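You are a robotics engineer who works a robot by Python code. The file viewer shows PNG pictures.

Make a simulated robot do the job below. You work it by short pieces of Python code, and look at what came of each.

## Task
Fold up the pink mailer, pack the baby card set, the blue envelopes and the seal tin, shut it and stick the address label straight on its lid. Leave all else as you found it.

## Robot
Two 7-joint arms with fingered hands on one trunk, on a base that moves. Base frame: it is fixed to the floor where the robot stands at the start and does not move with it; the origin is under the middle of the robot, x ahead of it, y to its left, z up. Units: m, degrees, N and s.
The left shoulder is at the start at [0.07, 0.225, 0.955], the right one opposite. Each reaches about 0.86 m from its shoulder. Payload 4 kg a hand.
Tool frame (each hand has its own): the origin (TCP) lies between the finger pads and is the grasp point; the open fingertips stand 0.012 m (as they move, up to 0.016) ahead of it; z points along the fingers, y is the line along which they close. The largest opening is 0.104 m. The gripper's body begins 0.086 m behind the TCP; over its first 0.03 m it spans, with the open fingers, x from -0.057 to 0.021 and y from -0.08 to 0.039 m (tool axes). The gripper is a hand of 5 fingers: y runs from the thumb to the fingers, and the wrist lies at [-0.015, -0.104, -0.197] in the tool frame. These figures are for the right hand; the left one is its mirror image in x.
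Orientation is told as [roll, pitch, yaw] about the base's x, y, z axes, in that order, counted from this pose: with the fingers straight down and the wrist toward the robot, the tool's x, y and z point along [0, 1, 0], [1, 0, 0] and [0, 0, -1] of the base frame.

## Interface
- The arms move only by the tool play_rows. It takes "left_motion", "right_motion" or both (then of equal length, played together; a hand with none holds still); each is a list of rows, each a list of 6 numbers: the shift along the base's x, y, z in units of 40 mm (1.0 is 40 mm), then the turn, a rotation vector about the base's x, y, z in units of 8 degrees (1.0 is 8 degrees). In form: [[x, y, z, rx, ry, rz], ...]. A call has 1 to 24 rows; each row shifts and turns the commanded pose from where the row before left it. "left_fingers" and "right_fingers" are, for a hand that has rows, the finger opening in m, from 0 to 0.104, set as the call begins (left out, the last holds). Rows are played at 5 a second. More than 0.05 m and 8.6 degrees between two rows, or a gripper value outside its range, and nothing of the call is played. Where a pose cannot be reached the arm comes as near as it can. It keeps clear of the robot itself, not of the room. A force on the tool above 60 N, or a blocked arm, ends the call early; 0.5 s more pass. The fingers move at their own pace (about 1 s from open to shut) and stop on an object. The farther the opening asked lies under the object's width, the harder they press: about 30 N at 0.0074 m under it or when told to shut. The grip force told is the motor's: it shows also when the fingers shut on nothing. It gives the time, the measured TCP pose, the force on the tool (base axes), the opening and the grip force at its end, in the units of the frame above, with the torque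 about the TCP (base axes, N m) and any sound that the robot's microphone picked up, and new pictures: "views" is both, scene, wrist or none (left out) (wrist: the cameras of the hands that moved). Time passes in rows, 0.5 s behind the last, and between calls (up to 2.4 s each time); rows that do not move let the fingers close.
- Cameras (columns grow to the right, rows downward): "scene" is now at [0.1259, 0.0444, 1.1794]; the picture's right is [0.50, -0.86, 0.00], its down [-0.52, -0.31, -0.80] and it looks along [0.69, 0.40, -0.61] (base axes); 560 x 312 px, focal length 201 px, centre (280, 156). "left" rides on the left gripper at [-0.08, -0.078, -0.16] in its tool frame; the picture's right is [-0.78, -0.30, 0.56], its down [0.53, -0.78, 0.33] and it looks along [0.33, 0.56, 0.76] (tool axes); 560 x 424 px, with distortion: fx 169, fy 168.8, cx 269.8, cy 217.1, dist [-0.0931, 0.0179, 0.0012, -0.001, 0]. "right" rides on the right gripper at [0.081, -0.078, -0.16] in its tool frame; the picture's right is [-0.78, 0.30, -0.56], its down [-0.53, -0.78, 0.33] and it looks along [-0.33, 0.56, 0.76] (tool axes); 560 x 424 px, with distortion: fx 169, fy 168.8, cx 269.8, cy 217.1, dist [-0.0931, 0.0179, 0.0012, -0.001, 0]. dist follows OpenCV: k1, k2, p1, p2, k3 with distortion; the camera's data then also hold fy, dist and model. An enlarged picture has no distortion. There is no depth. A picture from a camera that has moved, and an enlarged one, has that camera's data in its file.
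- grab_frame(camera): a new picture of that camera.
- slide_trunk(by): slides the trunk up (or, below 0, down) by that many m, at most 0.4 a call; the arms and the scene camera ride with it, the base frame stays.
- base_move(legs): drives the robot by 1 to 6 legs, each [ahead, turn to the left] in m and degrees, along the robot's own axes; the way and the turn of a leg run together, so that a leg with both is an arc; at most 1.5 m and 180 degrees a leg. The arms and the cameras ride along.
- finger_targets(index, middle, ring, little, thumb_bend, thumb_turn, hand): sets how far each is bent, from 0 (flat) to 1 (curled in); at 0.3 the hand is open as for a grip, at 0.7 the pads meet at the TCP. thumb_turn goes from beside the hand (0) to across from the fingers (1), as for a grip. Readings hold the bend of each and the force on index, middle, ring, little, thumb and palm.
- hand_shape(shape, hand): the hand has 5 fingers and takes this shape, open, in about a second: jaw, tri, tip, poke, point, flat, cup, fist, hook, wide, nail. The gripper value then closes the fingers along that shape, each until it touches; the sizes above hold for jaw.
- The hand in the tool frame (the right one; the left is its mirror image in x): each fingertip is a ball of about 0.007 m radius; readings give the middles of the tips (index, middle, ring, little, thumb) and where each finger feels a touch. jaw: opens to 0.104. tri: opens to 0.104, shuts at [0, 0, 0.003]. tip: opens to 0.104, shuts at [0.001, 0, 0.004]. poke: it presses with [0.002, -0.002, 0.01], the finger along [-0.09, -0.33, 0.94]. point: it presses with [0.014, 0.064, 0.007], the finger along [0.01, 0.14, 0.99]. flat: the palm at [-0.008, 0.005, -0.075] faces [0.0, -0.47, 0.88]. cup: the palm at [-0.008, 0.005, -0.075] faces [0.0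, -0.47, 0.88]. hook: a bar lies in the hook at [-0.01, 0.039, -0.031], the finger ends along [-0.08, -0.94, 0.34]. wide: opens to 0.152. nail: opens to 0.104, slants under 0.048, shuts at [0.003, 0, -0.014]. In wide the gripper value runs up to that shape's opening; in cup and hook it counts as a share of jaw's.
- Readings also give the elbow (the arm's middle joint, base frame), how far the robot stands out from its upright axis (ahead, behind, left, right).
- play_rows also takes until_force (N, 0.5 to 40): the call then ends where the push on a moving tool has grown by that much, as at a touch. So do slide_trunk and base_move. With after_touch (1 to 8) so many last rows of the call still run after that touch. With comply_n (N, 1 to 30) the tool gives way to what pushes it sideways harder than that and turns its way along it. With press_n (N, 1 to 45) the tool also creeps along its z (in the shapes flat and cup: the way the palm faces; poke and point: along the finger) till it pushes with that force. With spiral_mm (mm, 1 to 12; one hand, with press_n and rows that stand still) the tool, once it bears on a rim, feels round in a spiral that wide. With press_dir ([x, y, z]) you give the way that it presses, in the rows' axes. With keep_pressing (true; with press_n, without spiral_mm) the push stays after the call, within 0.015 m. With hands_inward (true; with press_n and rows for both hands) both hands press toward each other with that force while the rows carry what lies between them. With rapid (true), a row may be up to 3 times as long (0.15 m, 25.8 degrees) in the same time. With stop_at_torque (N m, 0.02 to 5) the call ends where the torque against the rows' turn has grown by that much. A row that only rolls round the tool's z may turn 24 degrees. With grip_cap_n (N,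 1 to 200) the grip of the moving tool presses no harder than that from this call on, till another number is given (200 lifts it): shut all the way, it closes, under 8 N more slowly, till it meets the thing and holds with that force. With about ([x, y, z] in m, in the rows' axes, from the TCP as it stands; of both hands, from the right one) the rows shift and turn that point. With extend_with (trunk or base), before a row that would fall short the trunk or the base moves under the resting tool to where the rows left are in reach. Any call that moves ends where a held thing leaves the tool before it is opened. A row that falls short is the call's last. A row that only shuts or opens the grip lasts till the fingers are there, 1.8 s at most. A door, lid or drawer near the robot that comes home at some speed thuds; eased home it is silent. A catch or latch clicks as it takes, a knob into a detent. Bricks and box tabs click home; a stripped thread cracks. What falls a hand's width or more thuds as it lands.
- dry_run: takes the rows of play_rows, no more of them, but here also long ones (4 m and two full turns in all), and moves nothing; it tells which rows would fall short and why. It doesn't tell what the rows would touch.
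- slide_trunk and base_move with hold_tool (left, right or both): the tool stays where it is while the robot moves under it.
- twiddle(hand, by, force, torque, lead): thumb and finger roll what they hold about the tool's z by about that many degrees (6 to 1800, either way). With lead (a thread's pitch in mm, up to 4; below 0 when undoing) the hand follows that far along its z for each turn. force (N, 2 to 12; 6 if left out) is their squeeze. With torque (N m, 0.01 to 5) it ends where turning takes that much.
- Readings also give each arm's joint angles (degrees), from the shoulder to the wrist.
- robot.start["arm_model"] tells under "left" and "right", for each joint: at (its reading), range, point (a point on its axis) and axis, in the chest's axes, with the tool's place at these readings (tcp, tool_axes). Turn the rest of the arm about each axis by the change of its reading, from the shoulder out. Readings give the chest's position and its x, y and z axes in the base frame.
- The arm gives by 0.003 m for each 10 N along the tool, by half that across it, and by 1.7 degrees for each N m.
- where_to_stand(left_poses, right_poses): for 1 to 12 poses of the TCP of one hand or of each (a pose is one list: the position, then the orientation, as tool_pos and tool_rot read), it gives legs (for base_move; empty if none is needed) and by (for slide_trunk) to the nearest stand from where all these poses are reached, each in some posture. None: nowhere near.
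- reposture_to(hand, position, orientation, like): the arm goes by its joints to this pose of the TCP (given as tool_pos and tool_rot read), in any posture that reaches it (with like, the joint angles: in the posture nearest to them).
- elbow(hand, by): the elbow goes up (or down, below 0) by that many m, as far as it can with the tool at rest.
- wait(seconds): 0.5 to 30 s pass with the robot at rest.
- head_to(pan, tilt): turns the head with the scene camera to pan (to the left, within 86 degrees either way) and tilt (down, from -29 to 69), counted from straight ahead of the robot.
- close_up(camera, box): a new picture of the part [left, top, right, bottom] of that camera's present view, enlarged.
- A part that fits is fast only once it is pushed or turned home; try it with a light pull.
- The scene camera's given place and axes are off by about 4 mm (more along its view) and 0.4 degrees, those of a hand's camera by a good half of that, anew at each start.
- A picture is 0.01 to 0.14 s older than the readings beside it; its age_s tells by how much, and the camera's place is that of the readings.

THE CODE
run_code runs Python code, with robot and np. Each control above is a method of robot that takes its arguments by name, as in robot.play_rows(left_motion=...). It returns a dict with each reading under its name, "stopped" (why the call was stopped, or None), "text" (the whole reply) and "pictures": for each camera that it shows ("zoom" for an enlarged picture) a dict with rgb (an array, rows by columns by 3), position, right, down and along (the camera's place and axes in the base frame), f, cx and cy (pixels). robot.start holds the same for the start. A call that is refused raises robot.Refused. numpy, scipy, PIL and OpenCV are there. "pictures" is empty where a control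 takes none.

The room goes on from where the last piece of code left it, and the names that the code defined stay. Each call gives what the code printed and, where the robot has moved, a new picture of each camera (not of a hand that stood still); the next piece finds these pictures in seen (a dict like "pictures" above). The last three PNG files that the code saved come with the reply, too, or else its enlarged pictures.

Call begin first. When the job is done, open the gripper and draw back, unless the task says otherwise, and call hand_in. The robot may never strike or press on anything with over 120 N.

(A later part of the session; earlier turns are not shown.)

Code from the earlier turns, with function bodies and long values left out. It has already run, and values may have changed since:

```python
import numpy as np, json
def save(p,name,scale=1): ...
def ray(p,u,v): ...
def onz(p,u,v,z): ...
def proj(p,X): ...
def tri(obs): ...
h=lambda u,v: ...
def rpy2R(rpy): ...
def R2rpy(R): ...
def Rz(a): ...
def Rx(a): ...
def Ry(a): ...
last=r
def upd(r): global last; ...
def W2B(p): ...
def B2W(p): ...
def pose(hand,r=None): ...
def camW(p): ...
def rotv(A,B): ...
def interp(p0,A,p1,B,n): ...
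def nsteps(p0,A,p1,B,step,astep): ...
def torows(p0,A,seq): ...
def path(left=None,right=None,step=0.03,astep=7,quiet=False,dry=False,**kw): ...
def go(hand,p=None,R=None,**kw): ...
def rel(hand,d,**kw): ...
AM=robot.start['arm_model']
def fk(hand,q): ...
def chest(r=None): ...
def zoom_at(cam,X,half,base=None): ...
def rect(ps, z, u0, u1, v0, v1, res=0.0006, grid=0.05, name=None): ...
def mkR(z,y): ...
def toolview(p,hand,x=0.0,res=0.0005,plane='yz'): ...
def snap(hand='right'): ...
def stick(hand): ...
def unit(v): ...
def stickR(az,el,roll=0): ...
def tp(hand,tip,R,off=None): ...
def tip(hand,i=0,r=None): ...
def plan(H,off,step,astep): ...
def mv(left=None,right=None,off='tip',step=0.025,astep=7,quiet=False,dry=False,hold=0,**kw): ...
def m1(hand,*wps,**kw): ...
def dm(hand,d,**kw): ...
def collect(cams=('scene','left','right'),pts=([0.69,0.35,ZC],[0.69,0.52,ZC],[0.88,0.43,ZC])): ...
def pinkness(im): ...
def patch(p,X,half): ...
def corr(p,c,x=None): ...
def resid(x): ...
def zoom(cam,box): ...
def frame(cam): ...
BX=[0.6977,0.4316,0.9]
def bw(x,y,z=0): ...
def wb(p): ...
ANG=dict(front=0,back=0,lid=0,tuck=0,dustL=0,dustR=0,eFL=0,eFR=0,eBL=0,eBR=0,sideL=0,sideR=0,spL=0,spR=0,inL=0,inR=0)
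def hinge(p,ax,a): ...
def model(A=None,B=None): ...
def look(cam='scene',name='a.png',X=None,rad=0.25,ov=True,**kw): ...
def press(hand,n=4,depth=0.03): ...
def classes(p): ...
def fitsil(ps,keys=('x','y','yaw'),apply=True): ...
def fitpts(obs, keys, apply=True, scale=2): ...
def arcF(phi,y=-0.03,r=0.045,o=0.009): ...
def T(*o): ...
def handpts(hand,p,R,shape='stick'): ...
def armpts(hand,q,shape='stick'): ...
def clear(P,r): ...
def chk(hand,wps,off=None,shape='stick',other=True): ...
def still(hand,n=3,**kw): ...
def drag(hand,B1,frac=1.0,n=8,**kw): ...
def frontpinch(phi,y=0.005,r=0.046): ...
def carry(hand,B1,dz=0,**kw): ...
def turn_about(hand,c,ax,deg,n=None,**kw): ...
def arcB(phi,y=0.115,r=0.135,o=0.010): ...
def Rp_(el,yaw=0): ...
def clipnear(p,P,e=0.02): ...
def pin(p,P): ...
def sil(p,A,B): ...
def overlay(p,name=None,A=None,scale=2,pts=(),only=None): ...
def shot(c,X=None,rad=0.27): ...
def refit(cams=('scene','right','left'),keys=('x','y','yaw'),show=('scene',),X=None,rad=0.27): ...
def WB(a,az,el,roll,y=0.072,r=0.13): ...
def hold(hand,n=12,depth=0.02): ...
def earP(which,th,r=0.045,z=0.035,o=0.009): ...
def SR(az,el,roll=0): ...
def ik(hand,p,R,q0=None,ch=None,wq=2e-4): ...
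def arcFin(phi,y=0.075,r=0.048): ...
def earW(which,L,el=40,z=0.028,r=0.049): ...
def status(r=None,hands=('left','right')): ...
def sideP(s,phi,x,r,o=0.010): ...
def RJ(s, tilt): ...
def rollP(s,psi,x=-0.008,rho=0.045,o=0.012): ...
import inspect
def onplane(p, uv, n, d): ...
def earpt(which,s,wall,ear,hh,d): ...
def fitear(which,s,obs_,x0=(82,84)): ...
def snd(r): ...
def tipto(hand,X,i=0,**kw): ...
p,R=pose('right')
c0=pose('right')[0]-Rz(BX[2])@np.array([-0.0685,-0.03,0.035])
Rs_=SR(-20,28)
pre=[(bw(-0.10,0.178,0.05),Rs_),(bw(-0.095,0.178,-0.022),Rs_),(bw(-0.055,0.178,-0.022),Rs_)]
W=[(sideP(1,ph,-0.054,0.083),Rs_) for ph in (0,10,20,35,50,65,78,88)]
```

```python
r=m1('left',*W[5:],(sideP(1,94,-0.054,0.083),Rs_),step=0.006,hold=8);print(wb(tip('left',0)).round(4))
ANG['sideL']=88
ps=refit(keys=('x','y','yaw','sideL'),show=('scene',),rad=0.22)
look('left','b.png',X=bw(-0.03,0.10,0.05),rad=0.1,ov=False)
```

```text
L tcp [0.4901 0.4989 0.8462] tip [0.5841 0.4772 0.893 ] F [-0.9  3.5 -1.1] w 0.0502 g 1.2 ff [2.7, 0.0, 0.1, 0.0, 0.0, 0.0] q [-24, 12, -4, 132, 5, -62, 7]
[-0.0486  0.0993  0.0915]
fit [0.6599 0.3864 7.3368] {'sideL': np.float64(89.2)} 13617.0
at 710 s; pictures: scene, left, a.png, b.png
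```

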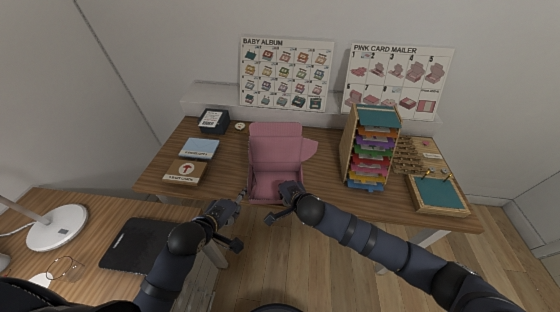

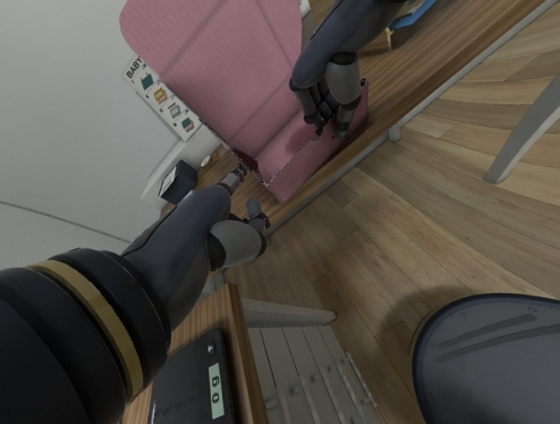

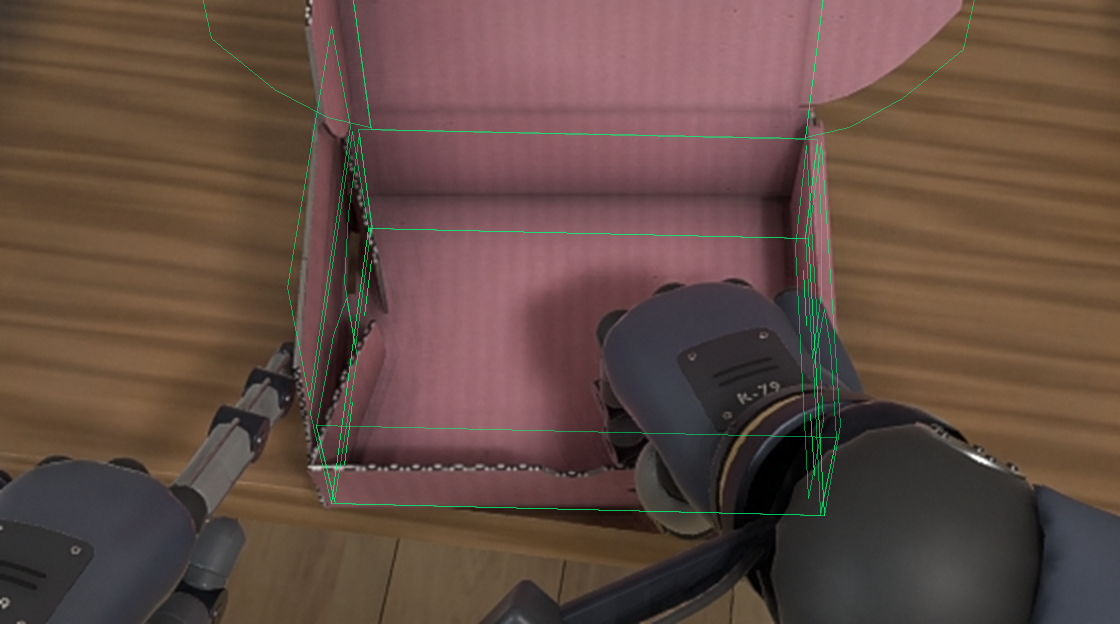

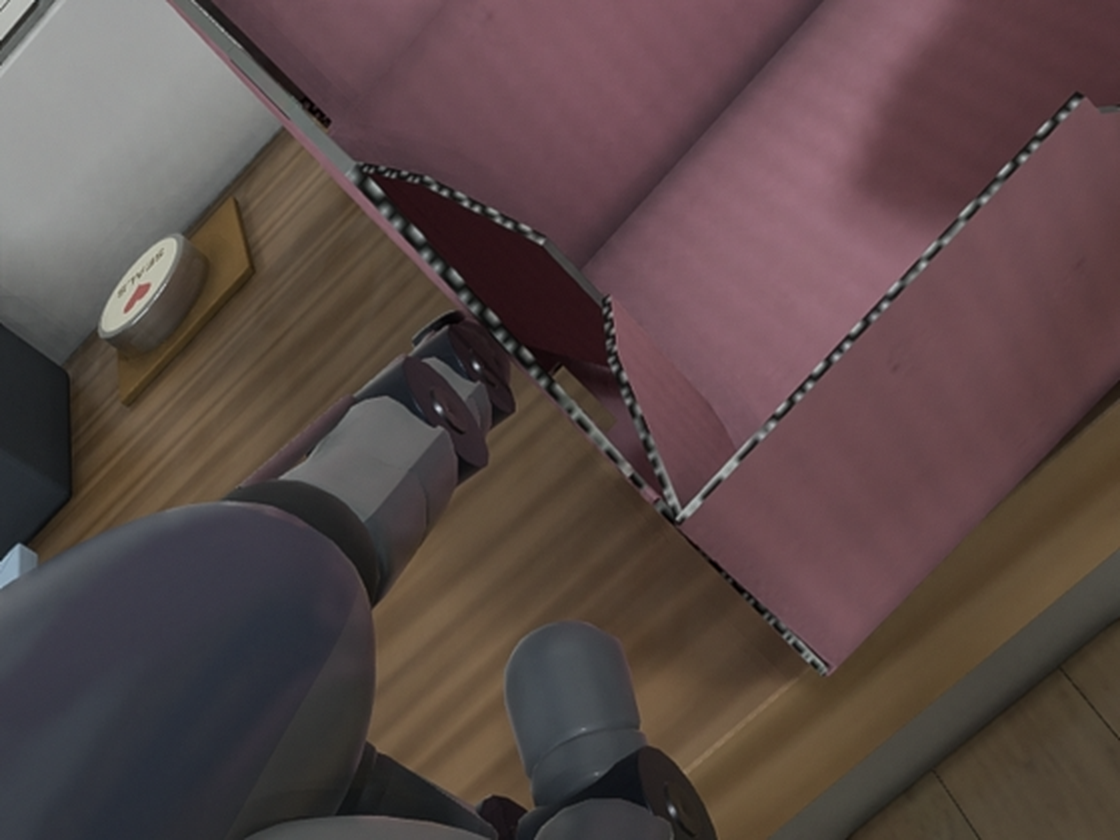

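```python
look('scene','a.png',X=bw(0,0.03,0.09),rad=0.25,ov=False)
look('right','b.png',X=bw(0.02,0.08,0.09),rad=0.16,ov=False)
look('left','c.png',X=bw(0.0,0.03,0.08),rad=0.2,ov=False)
status(last)
```

```text
L tcp [0.4901 0.4989 0.8462] tip [0.5841 0.4772 0.893 ] F [-0.9  3.5 -1.1] w 0.0502 g 1.2 ff [2.7, 0.0, 0.1, 0.0, 0.0, 0.0] q [-24, 12, -4, 132, 5, -62, 7]
R tcp [0.5905 0.347  0.8334] tip [0.5956 0.3567 0.8309] F [ 0.6 -3.1  7.9] w 0.0 g 24.5 ff [14.9, 9.9, 0.2, 0.0, 22.8, 0.0] q [37, 19, -73, 100, 6, -60, 50]
at 710 s; pictures: a.png, b.png, c.png
```

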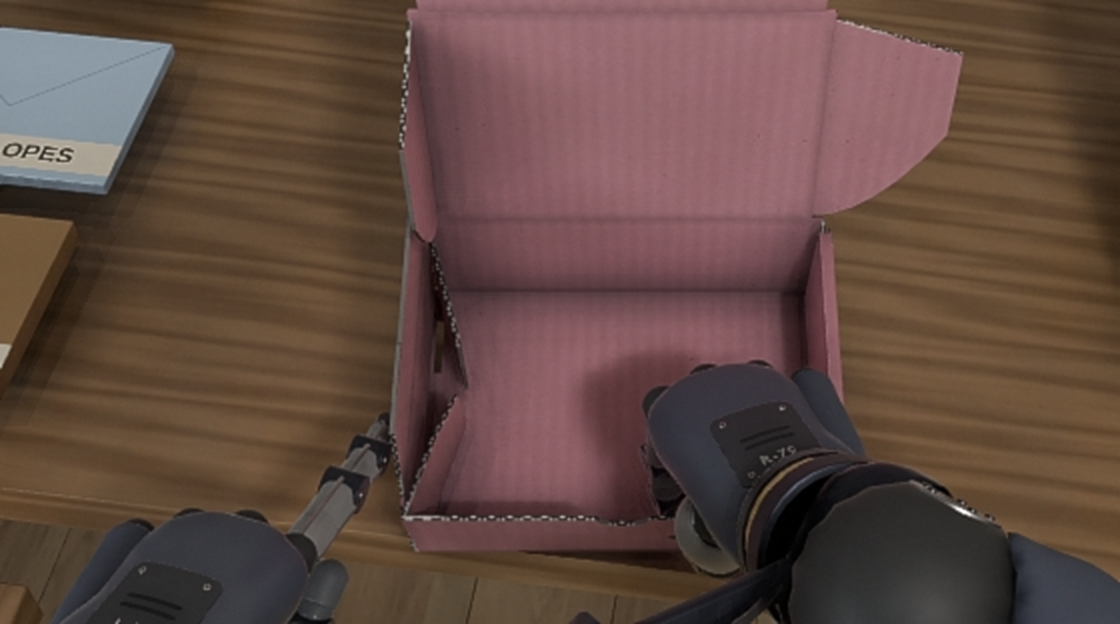

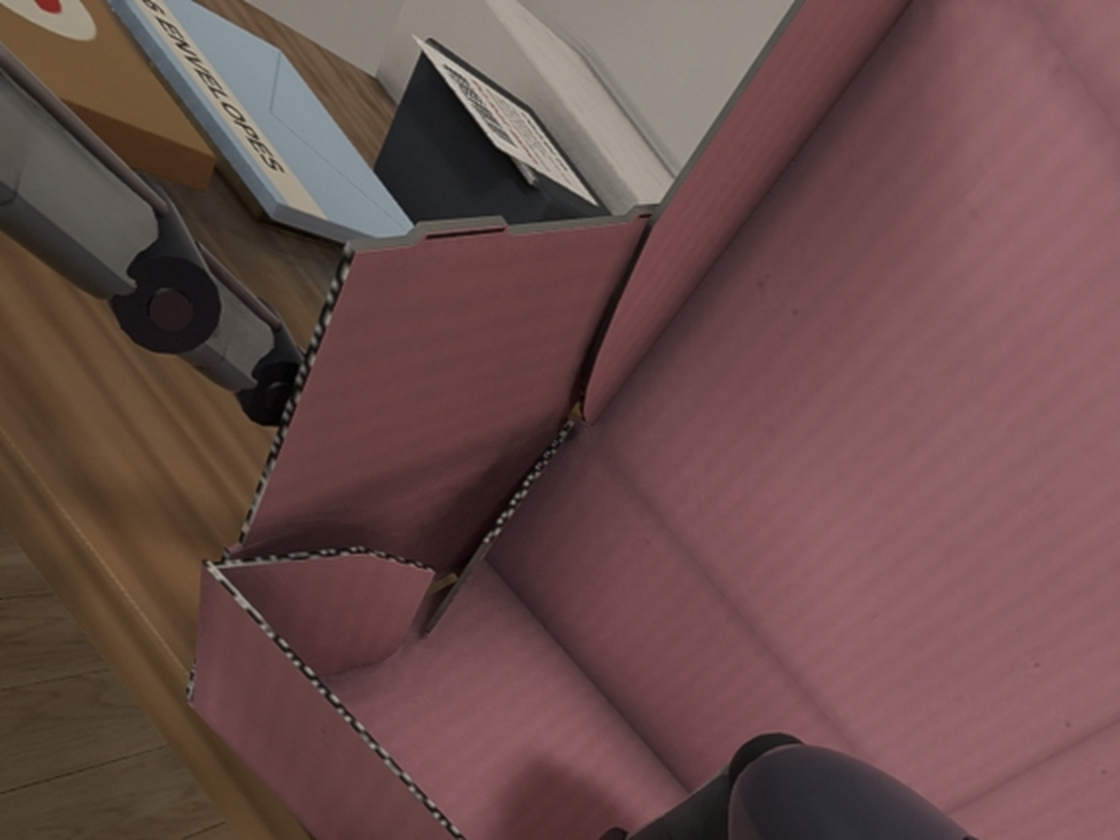

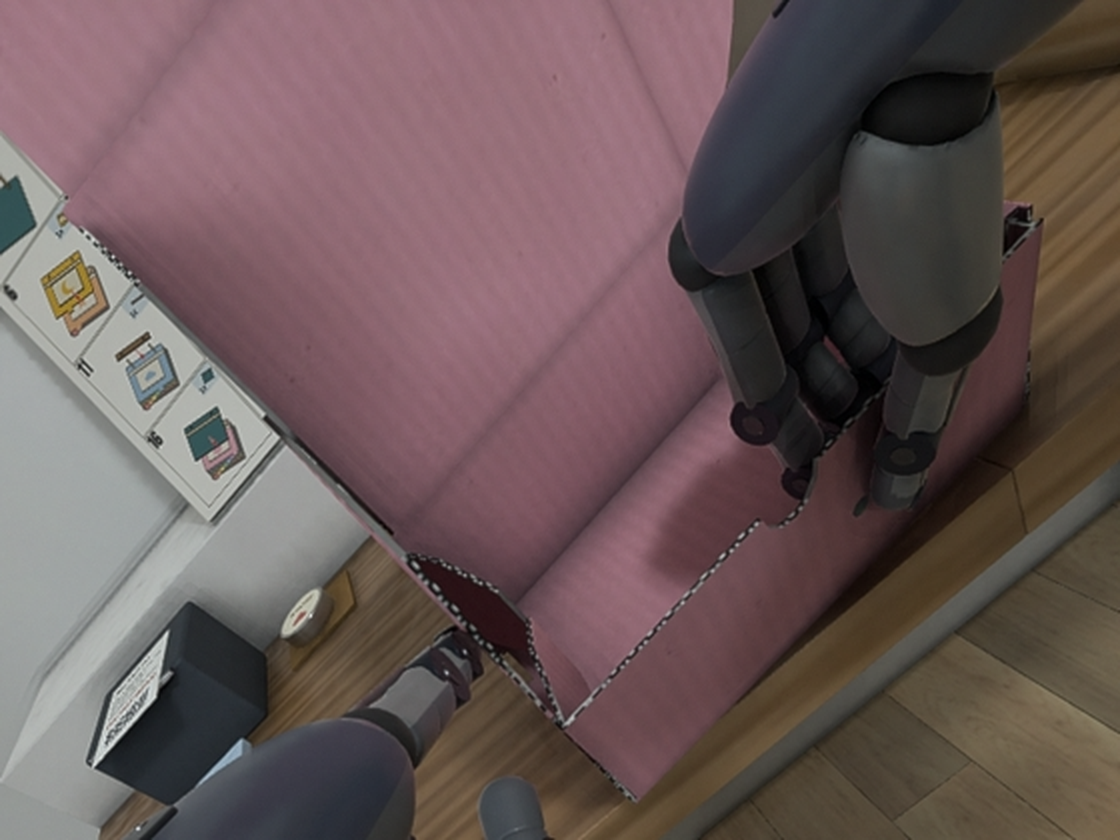

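```python
r=m1('left',W[7],W[6],W[5],W[4],(sideP(1,40,-0.056,0.085),Rs_),step=0.006,hold=1)
r=m1('left',(tip('left',0)+[-0.06,0.01,0.01],Rs_),step=0.015)
r=dm('right',[0,0,0.008],step=0.002,hold=2)
look('scene','a.png',X=bw(0,0.03,0.07),rad=0.25,ov=False)
p,R=pose('right')
r=m1('right',(p+[0.022,0.008,0.0],Rz(-6)@R),off='tcp',step=0.004,astep=1.2,hold=2)
ANG.update(sideL=62,dustL=55)
BX[2]=4;c0=pose('right')[0]-Rz(BX[2])@np.array([-0.0685,-0.03,0.035]);BX[0],BX[1]=c0[0],c0[1]
ps=refit(keys=('x','y','yaw','sideL','dustL','lid'),show=(),rad=0.27)
overlay(ps['scene'],'b.png');overlay(ps['left'],'c.png')
```

```text
L tcp [0.4943 0.567  0.8093] tip [0.5835 0.544  0.8493] F [ 0.7  0.  -1.1] w 0.0452 g 0.1 ff [0.0, 0.0, 0.0, 0.0, 0.0, 0.1] q [-27, 22, 3, 124, 18, -50, 4]
L tcp [0.4337 0.5772 0.8212] tip [0.5229 0.5542 0.8612] F [0.7 0.5 0.1] w 0.0452 g 0.1 ff [0.1, 0.0, 0.1, 0.0, 0.0, 0.0] q [-40, 22, 8, 132, 19, -45, 4]
R tcp [0.5902 0.3466 0.836 ] tip [0.5951 0.3549 0.834 ] F [-0.2  0.5  0.1] w 0.0 g 25.2 ff [11.9, 7.0, 1.7, 0.0, 20.8, 0.0] q [37, 19, -73, 100, 7, -61, 50]
R tcp [0.6111 0.3545 0.8365] tip [0.6148 0.3648 0.8338] F [ 0.3 -0.3 -0. ] w 0.0 g 24.8 ff [11.8, 10.9, 0.8, 0.0, 23.6, 0.0] q [37, 14, -71, 95, 4, -63, 53]
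fit [0.6762 0.3961 6.4134] {'sideL': np.float64(61.3), 'dustL': np.float64(57.6), 'lid': np.float64(-9.1)} 2272.0
at 719 s; pictures: scene, right, left, a.png, b.png, c.png
```

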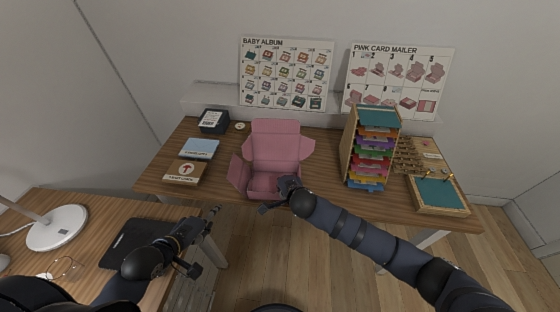

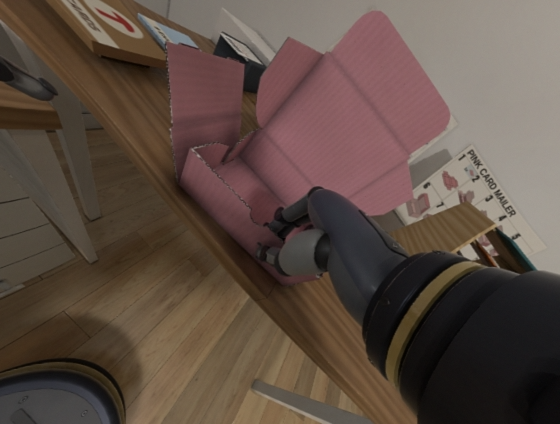

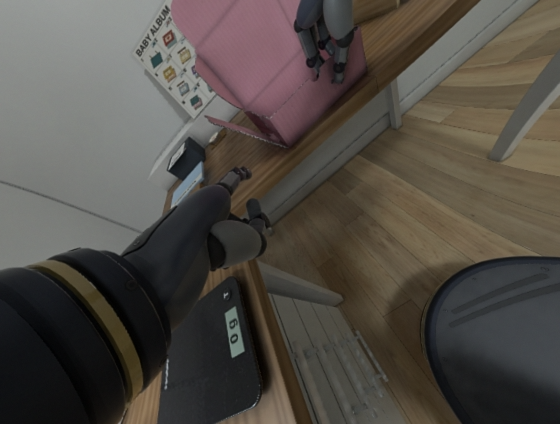

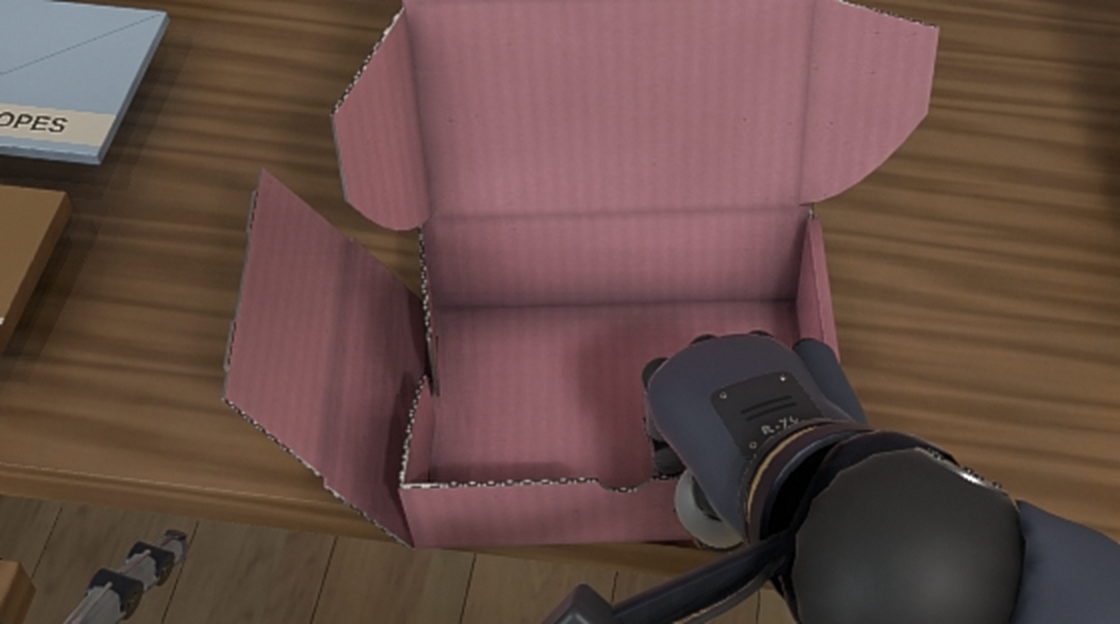

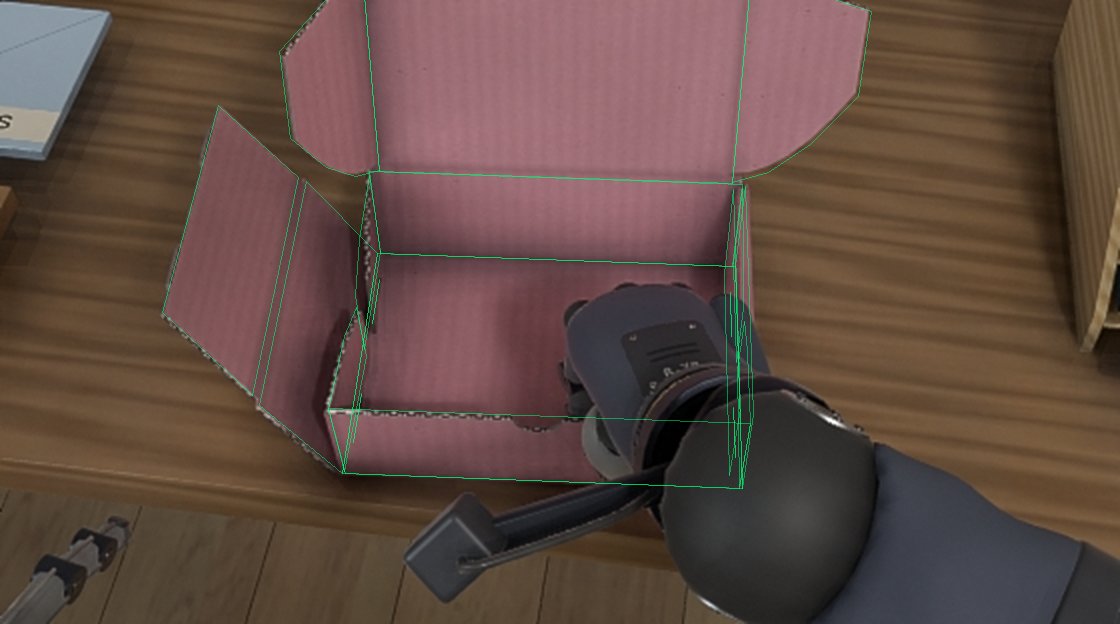

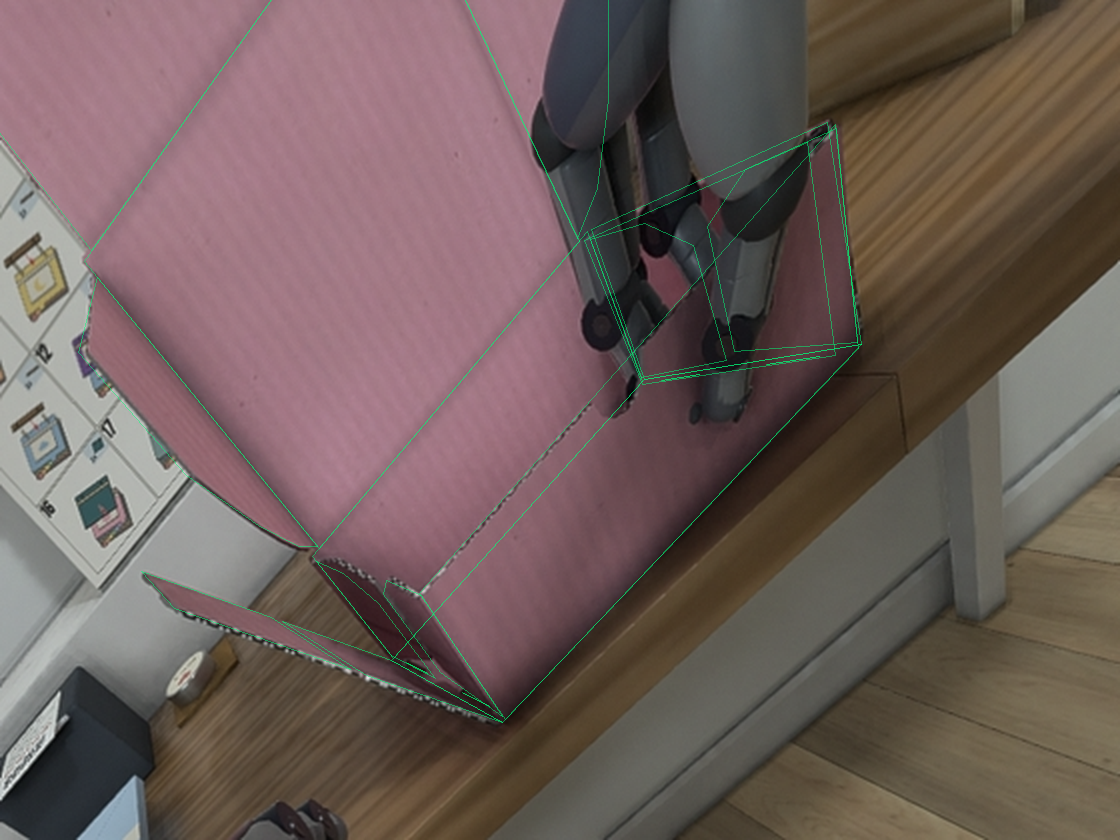

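```python
def hold2(hand,n=7,fw=0.15):
    dm(hand,[0,0,-0.01],step=0.003,until_force=2.0,quiet=True)
    d=W2B(Rz(BX[2])@np.array([fw,0,-1.])) if callable(W2B) else None
    return still(hand,8,press_n=n,press_dir=[float(x) for x in d/np.linalg.norm(d)],keep_pressing=True)
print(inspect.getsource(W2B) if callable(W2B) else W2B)
def dustP(s,th,sl=0.09,r=0.047,o=0.009,lid=None):
    # o>0: on the inner face
    model({'lid':ANG['lid'] if lid is None else lid});Tl=model.T['lid']
    c,s_=np.cos(np.radians(th)),np.sin(np.radians(th))
    return (Tl@np.array([0.131+sl,s*(0.088+r*c-o*s_),r*s_+o*c,1]))[:3]
Rd=SR(0,30)
WD=[(bw(-0.06,0.11,0.17),Rd),(dustP(1,72),Rd)]+[(dustP(1,t,lid=l),Rd) for t,l in ((55,-9),(35,-10),(15,-13),(-5,-17),(-25,-22))]
for p,R in WD: print(wb(p).round(3))
chk('left',WD)
```

```text
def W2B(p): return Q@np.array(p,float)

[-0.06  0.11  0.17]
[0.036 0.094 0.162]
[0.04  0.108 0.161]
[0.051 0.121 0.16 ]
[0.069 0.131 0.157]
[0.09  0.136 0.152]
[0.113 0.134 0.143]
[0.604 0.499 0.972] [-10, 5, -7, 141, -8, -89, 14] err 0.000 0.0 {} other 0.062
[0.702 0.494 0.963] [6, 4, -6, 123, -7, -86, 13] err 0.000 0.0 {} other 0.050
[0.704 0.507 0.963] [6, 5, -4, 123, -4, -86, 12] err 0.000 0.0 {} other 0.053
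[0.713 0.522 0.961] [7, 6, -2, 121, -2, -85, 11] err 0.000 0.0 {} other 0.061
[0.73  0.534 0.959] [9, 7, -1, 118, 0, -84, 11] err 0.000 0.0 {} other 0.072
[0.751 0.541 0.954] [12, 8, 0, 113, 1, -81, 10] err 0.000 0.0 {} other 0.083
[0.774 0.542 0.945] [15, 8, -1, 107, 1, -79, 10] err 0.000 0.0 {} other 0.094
at 719 s; pictures: none, as the robot has not moved
```

```python
r=hold2('right',7)
ps=refit(keys=('x','y','yaw','lid'),show=(),rad=0.27)
Rd=SR(-6,20)
WD=[(bw(-0.10,0.13,0.165),Rd),(bw(-0.03,0.10,0.167),Rd),(dustP(1,72,sl=0.094),Rd)]+[(dustP(1,t,sl=0.094,lid=l),Rd) for t,l in ((55,-9),(35,-10),(15,-13),(-5,-17),(-25,-22))]
r=m1('left',*WD[:3],step=0.02,hold=1)
r=m1('left',*WD[3:6],step=0.006,hold=1);print(wb(tip('left',0)).round(4))
r=m1('left',*WD[6:],step=0.006,hold=5);print(wb(tip('left',0)).round(4))
ANG.update(dustL=-10,lid=-20)
ps=refit(keys=('x','y','yaw','dustL','lid'),show=('scene','right'),X=bw(0.03,0.02,0.1),rad=0.27)
```

```text
R tcp [0.6112 0.3542 0.8361] tip [0.6158 0.3642 0.8332] F [-0.6  0.8  0.9] w 0.0 g 24.9 ff [12.4, 9.4, 1.0, 0.0, 22.8, 0.0] q [37, 14, -71, 95, 4, -63, 53]
  >> stopped in row 3 (right hand): the force on the tool changed by as much as was asked; the commanded pose now lies on the row's line, as far along as the tool got ["stopped in row 3 (right hand): the force on the tool changed by as much as was asked; the commanded pose now lies on the row's line, as far along as the tool got"]
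R tcp [0.6129 0.3542 0.8364] tip [0.6175 0.3642 0.8336] F [-1.4 -0.1  5.5] w 0.0 g 24.8 ff [12.8, 10.1, 0.3, 0.1, 23.8, 0.0] q [37, 14, -71, 95, 4, -63, 53]
fit [0.6799 0.392  3.3019] {'lid': np.float64(-9.1)} 1924.0
L tcp [0.6287 0.5044 0.915 ] tip [0.7131 0.4893 0.9672] F [-0.3  0.1 -0.5] w 0.0452 g 0.0 ff [0.0, 0.0, 0.0, 0.1, 0.0, 0.0] q [1, 13, -6, 122, 4, -68, 12]
L tcp [0.6565 0.5424 0.9126] tip [0.7436 0.5246 0.9718] F [0.4 0.3 0.3] w 0.0498 g 0.0 ff [0.8, 0.0, 0.0, 0.0, 0.1, 0.1] q [4, 17, -3, 116, 10, -64, 9]
[0.0713 0.1287 0.1703]
L tcp [0.7033 0.5478 0.8971] tip [0.7896 0.5346 0.9554] F [0.1 1.  0.3] w 0.0488 g 0.1 ff [0.5, 0.0, 0.0, 0.0, 0.0, 0.1] q [11, 17, -4, 104, 12, -60, 8]
[0.1178 0.1361 0.1539]
fit [0.6823 0.3891 1.1865] {'dustL': np.float64(-16.3), 'lid': np.float64(-7.5)} 6432.0
at 731 s; pictures: scene, left, a.png, b.png
```

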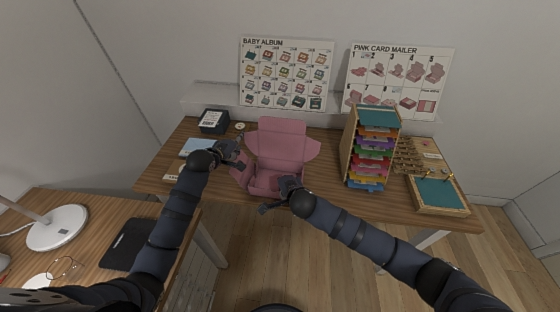

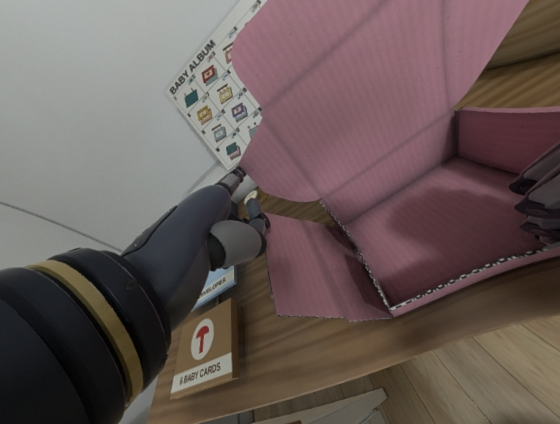

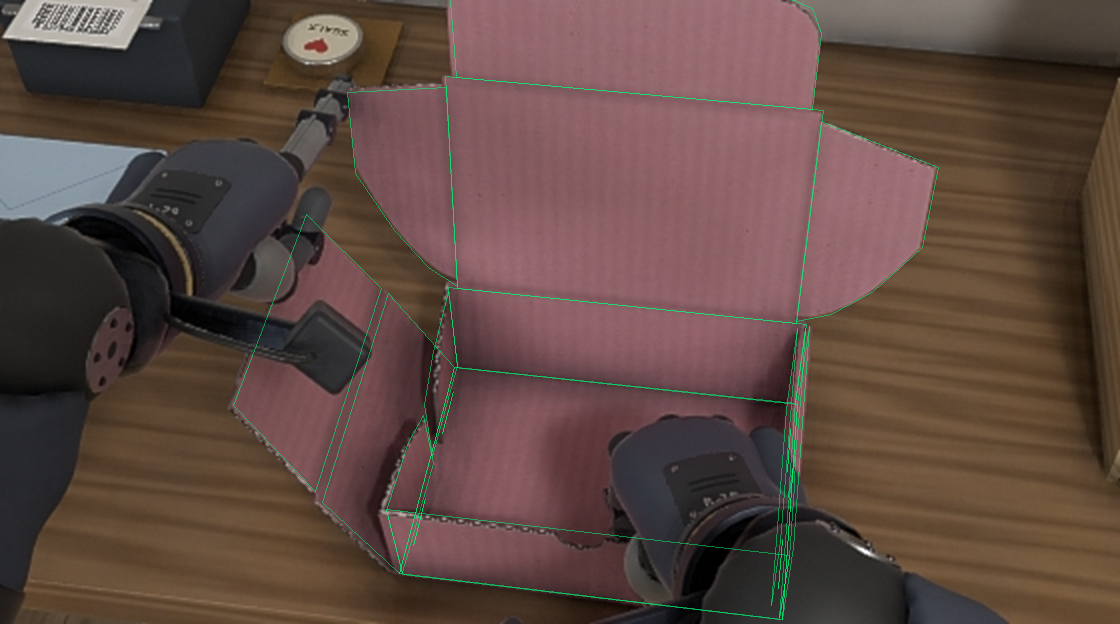

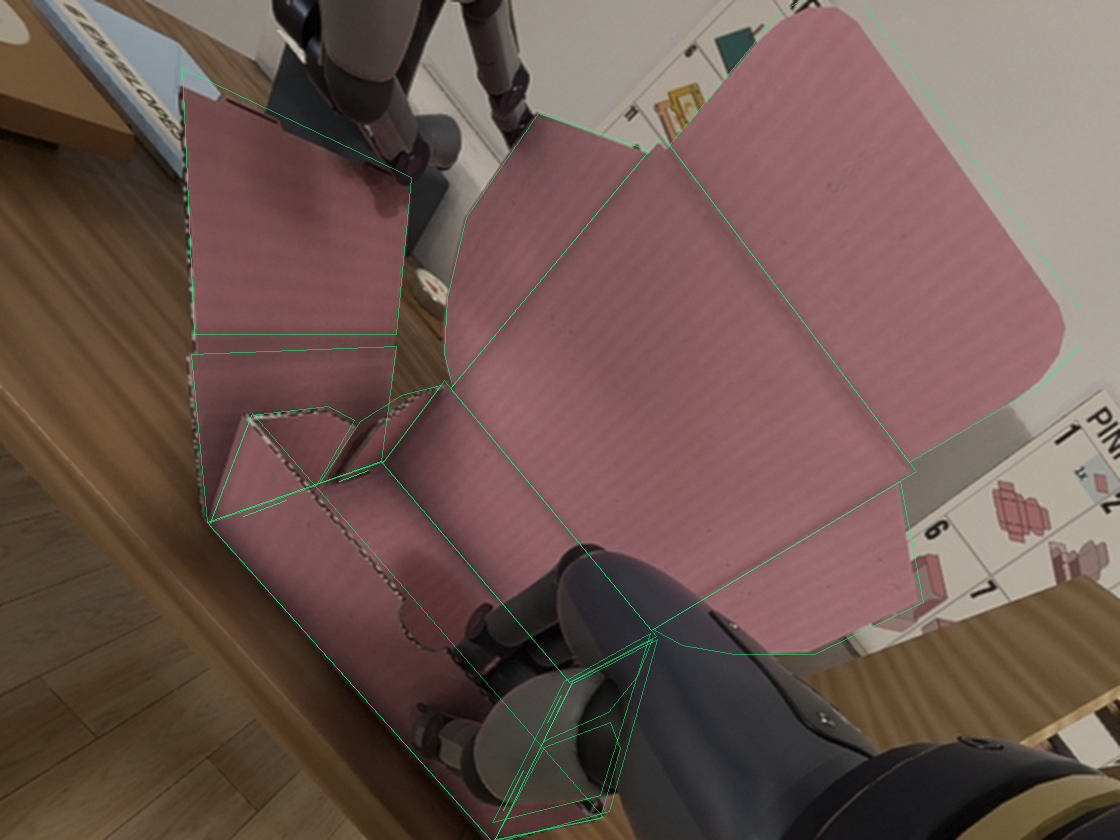

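```python
r=dm('left',[0,0.025,0.012],step=0.008)
r=dm('left',[-0.09,0.0,0.005],step=0.02,hold=2)
ANG.update(dustL=10,lid=-8)
ps=refit(keys=('x','y','yaw','dustL','lid','sideL'),show=('scene','right'),X=bw(0.03,0.02,0.1),rad=0.27)
```

```text
L tcp [0.7014 0.5738 0.9076] tip [0.7843 0.558  0.9586] F [-0.1 -0.2 -0.5] w 0.045 g 0.1 ff [0.1, 0.1, 0.0, 0.0, 0.0, 0.0] q [11, 20, -2, 105, 16, -61, 6]
L tcp [0.6143 0.5745 0.9138] tip [0.6973 0.5587 0.9646] F [-0.5 -0.3 -0.5] w 0.045 g 0.1 ff [0.0, 0.1, 0.0, 0.0, 0.1, 0.1] q [-5, 21, 3, 122, 16, -63, 8]
fit [ 0.685   0.3873 -2.4781] {'dustL': np.float64(26.0), 'lid': np.float64(-5.8), 'sideL': np.float64(61.4)} 4685.0
at 734 s; pictures: scene, left, a.png, b.png
```

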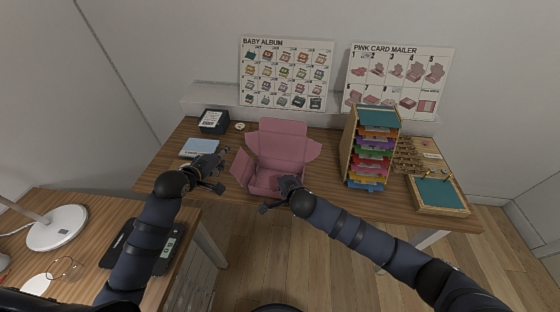

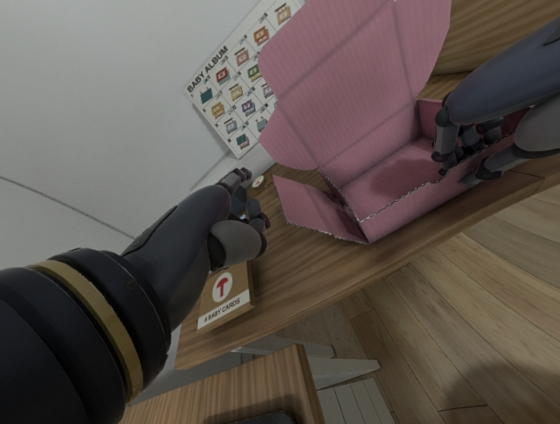

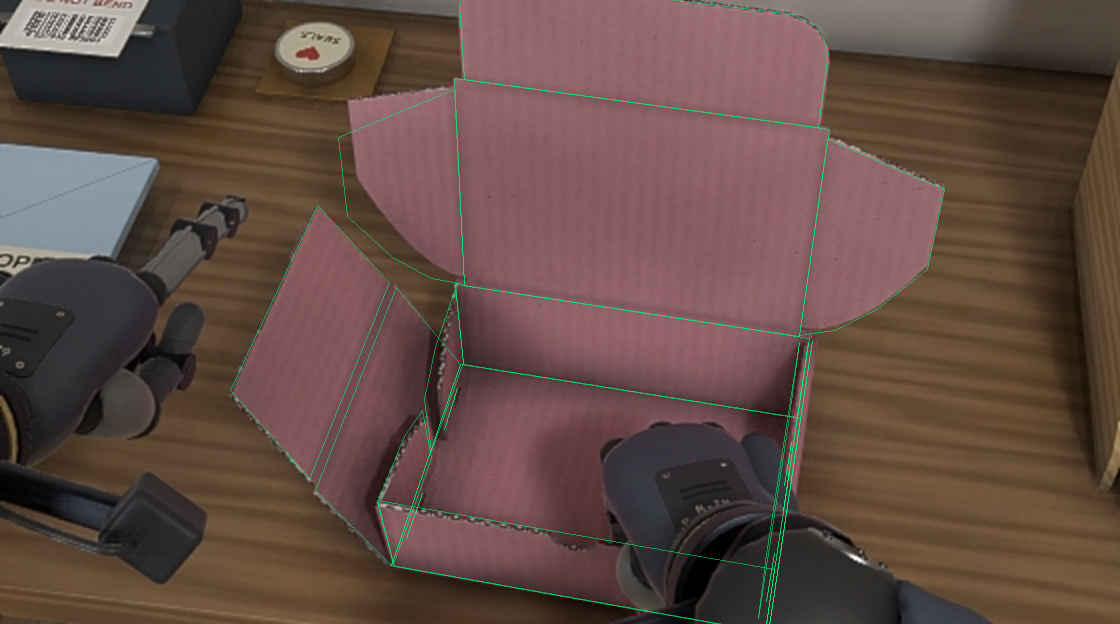

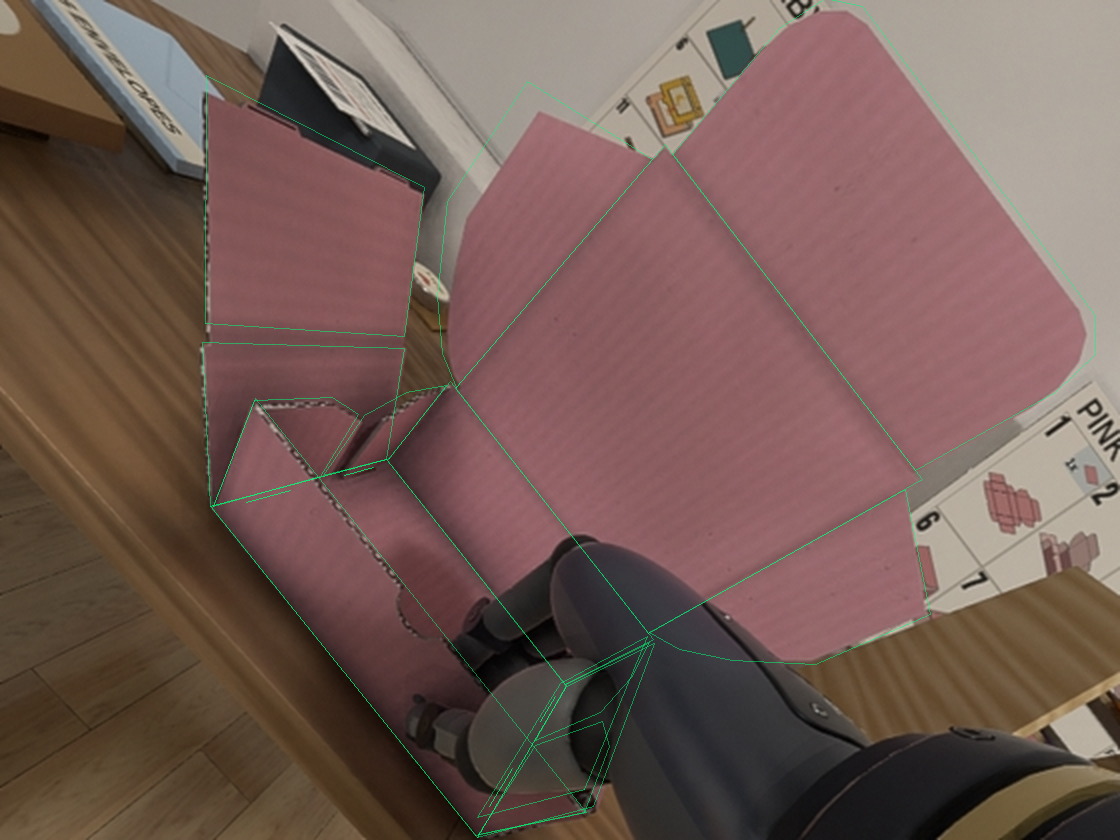

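```python
ANG['dustL']=-10
fitpts([(ps['scene'],'dustL',4,350,100),(ps['right'],'dustL',4,539,112)],('dustL',))
FOl=np.array([0,0.037,0.004])
WA=[(sideP(1,ph,-0.008,0.105,o=0.014),RJ(1,30)) for ph in (48,62,75,85)]
WB_=[(rollP(1,ps_),RJ(1,t)) for ps_,t in zip((0,15,30,45,60,75,90,105,120,135),(30,28,25,22,17,12,7,3,0,0))]
pre=[(WA[0][0]+[-0.02,0.01,0.06],RJ(1,30))]
chk('left',pre+WA+WB_,off=FOl,shape='x')
print(AM['left'] if 'left' in AM else AM.keys())
```

```text
fit [ 0.685   0.3873 -2.4781] {'dustL': np.float64(-6.6)} [-1. -1.  1. -0.]
[0.665 0.573 0.93 ] [47, 30, -6, 35, 89, -108, -104] err 0.000 0.0 {} other 0.232
[0.685 0.563 0.87 ] [56, 31, -49, 15, 122, -97, -119] err 0.008 2.6 {} other 0.224
[0.684 0.544 0.888] [59, 30, -55, 15, 127, -98, -118] err 0.001 0.4 {} other 0.214
[0.683 0.523 0.899] [55, 34, -54, 29, 128, -92, -110] err 0.000 0.0 {} other 0.197
[0.682 0.505 0.905] [53, 35, -54, 36, 129, -89, -107] err 0.000 0.0 {} other 0.182
[0.682 0.491 0.91 ] [53, 36, -53, 41, 129, -86, -104] err 0.000 0.0 {} other 0.170
[0.681 0.479 0.912] [52, 37, -54, 46, 127, -83, -101] err 0.000 0.0 {} other 0.158
[0.68  0.467 0.91 ] [52, 38, -55, 51, 125, -80, -97] err 0.000 0.0 {} other 0.144
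[0.68  0.456 0.905] [53, 38, -57, 54, 123, -77, -94] err 0.000 0.0 {} other 0.130
[0.68  0.446 0.898] [54, 38, -59, 58, 118, -73, -89] err 0.000 0.0 {} other 0.115
[0.679 0.439 0.888] [55, 38, -62, 61, 114, -71, -85] err 0.000 0.0 {} other 0.101
[0.679 0.434 0.877] [57, 37, -65, 63, 109, -69, -81] err 0.000 0.0 {} other 0.088
[0.679 0.433 0.865] [58, 37, -67, 64, 106, -68, -78] err 0.000 0.0 {} other 0.078
[0.679 0.434 0.853] [58, 36, -69, 64, 103, -67, -76] err 0.000 0.0 {} other 0.073
[0.679 0.439 0.842] [57, 36, -69, 62, 103, -67, -78] err 0.000 0.0 {} other 0.076
{'at': [71.12, 49.82, -23.67, 109.77, 62.73, -115.17, 33.7], 'range': [[-66.0, 170.0], [-23.0, 147.0], [-147.0, 147.0], [2.0, 144.0], [-164.0, 164.0], [-115.0, 115.0], [-172.0, 172.0]], 'point': [[0.0698, 0.1549, 0.0001], [0.0698, 0.2249, 0.0001], [0.1303, 0.3005, -0.0205], [0.283, 0.4718, -0.0534], [0.3328, 0.4346, 0.0265], [0.4055, 0.3287, 0.1936], [0.4387, 0.3287, 0.1497]], 'axis': [[0.0, -1.0, -0.0001], [0.3234, -0.0001, 0.9463], [-0.6106, -0.764, 0.2086], [0.5322, -0.5909, -0.6063], [-0.3453, 0.5023, -0.7927], [-0.4432, -0.8319, -0.3341], [-0.6019, -0.0001, 0.7986]], 'slides': [False, False, False, False, False, False, False], 'tcp': [0.51, 0.3138, -0.0036], 'tool_axes': [[0.0, 1.0, 0.0001], [1.0, 0.0, 0.0001], [0.0001, 0.0001, -1.0]]}
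at 734 s; pictures: none, as the robot has not moved
```

```python
r=dm('right',[0,0,0.004],step=0.002,hold=1)
r=upd(robot.base_move(legs=[[0.08,0]],hold_tool='both'));status(r)
print(r['robot x, y, heading'],chest())
ps=refit(keys=('x','y','yaw'),show=('scene',),X=bw(0.03,0.02,0.07),rad=0.27)
WA=[(sideP(1,ph,-0.008,0.105,o=0.014),RJ(1,30)) for ph in (48,62,75,85)]
WB_=[(rollP(1,ps_),RJ(1,t)) for ps_,t in zip((0,15,30,45,60,75,90,105,120,135),(30,28,25,22,17,12,7,3,0,0))]
pre=[(WA[0][0]+[-0.02,0.01,0.06],RJ(1,30))]
chk('left',pre+WA+WB_[::3],off=FOl,shape='x')
```

```text
R tcp [0.6134 0.3542 0.8357] tip [0.6201 0.361  0.8327] F [-0.6  0.1  2.7] w 0.0 g 24.6 ff [16.0, 10.5, 0.0, 0.0, 26.5, 0.1] q [37, 14, -70, 95, 4, -63, 53]
L tcp [0.6136 0.5752 0.912 ] tip [0.6966 0.5594 0.9628] F [ 0.2  0.1 -0.6] w 0.045 g 0.0 ff [0.0, 0.0, 0.1, 0.0, 0.0, 0.0] q [-21, 21, 8, 135, 17, -60, 9]
R tcp [0.6121 0.3552 0.8356] tip [0.616  0.3662 0.8332] F [-0.6 -0.8  2.4] w 0.0 g 25.2 ff [18.9, 7.9, 2.8, 0.0, 29.2, 0.0] q [30, 16, -74, 108, -5, -72, 57]
[0.3236, 0.1315, -38.4] (array([0.1801, 0.3002, 1.2561]), array([[ 0.9997,  0.0283, -0.0003],
       [-0.0283,  0.9997,  0.    ],
       [ 0.0003, -0.0001,  1.    ]]))
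fit [0.6777 0.3969 8.9529] {} 4830.0
[0.623 0.579 0.93 ] [3, 48, 2, 86, 115, -85, -86] err 0.000 0.0 {} other 0.237
[0.643 0.569 0.87 ] [9, 43, -4, 74, 110, -86, -94] err 0.000 0.0 {} other 0.228
[0.645 0.55  0.888] [8, 43, -4, 79, 110, -84, -90] err 0.000 0.0 {} other 0.212
[0.649 0.529 0.899] [8, 42, -5, 83, 109, -82, -86] err 0.000 0.0 {} other 0.194
[0.651 0.512 0.905] [9, 41, -6, 86, 108, -80, -83] err 0.000 0.0 {} other 0.179
[0.654 0.498 0.91 ] [9, 40, -6, 87, 107, -79, -81] err 0.000 0.0 {} other 0.167
[0.659 0.463 0.905] [13, 40, -12, 94, 97, -75, -71] err 0.000 0.0 {} other 0.127
[0.662 0.442 0.877] [19, 38, -21, 98, 80, -77, -58] err 0.000 0.0 {} other 0.084
[0.662 0.446 0.842] [20, 37, -26, 96, 72, -77, -56] err 0.000 0.0 {} other 0.072
at 738 s; pictures: scene, a.png
```

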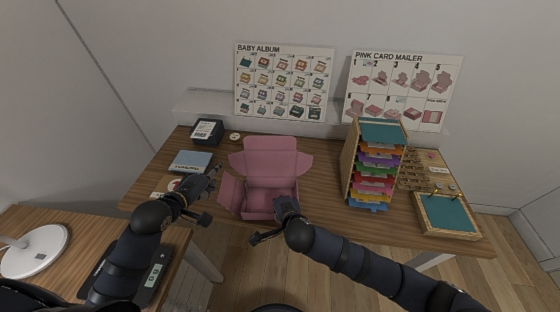

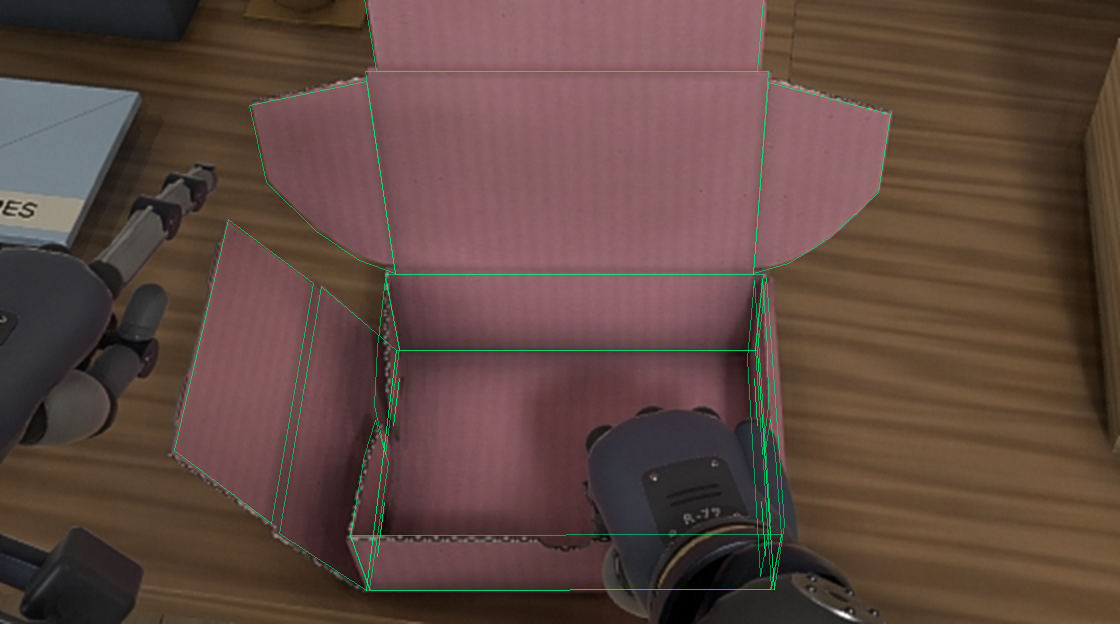

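```python
r=hold2('right',10)
r=dm('left',[-0.05,0.03,0.02],step=0.02)
r=upd(robot.hand_shape(shape='jaw',hand='left'))
ps=refit(keys=('x','y','yaw'),show=(),X=bw(0.03,0.02,0.07),rad=0.27)
WA=[(sideP(1,ph,-0.008,0.105,o=0.014),RJ(1,30)) for ph in (45,62,75,85)]
pre=[(WA[0][0]+[-0.035,0.015,0.075],RJ(1,30)),(WA[0][0]+[0,0.005,0.04],RJ(1,30))]
r=m1('left',pre[0],off=FOl,left_fingers=0.06,step=0.02,hold=1)
r=m1('left',pre[1],WA[0],off=FOl,step=0.012,hold=1)
print([wb(tip('left',i)).round(4) for i in range(5)])
ps=refit(keys=('x','y','yaw'),show=('scene','right'),X=bw(0.0,0.06,0.07),rad=0.25)
```

```text
R tcp [0.6118 0.3551 0.8357] tip [0.6135 0.3662 0.8323] F [-0.4 -0.6  2.1] w 0.0 g 24.5 ff [15.1, 9.2, 3.7, 0.1, 28.0, 0.0] q [30, 16, -74, 108, -5, -72, 57]
  >> stopped in row 2 (right hand): the force on the tool changed by as much as was asked; the commanded pose now lies on the row's line, as far along as the tool got ["stopped in row 2 (right hand): the force on the tool changed by as much as was asked; the commanded pose now lies on the row's line, as far along as the tool got"]
R tcp [0.614  0.3564 0.8348] tip [0.6176 0.365  0.8329] F [-1.7 -1.5  8.1] w 0.0 g 25.0 ff [9.8, 10.6, 4.7, 0.0, 26.9, 0.1] q [30, 16, -74, 107, -5, -71, 57]
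L tcp [0.5645 0.605  0.9323] tip [0.6475 0.5892 0.9833] F [-0.  -0.1 -0.6] w 0.045 g 0.0 ff [0.1, 0.0, 0.0, 0.0, 0.0, 0.1] q [-33, 24, 19, 142, 26, -57, 8]
fit [ 0.6758  0.4014 10.0579] {} 6452.0
L tcp [0.5956 0.6244 0.9255] tip [0.5952 0.5902 0.941 ] F [-0.8  0.   0.2] w 0.0602 g 0.1 ff [0.0, 0.0, 0.0, 0.0, 0.0, 0.1] q [-5, 57, 2, 90, 124, -79, -90]
  >> None ['the left forearm leant on something, up to 5 N']
L tcp [0.63   0.6103 0.8512] tip [0.6297 0.576  0.8667] F [-0.3  0.1 -0.1] w 0.0602 g 0.1 ff [0.0, 0.0, 0.1, 0.1, 0.0, 0.1] q [7, 48, -10, 75, 118, -80, -97]
[array([-0.0149,  0.18  ,  0.0652]), array([0.0023, 0.1793, 0.0638]), array([0.0183, 0.1814, 0.0688]), array([0.0332, 0.1859, 0.0803]), array([-0.0095,  0.2449,  0.0272])]
fit [0.6774 0.4004 8.2348] {} 10308.0
at 750 s; pictures: scene, left, a.png, b.png
```

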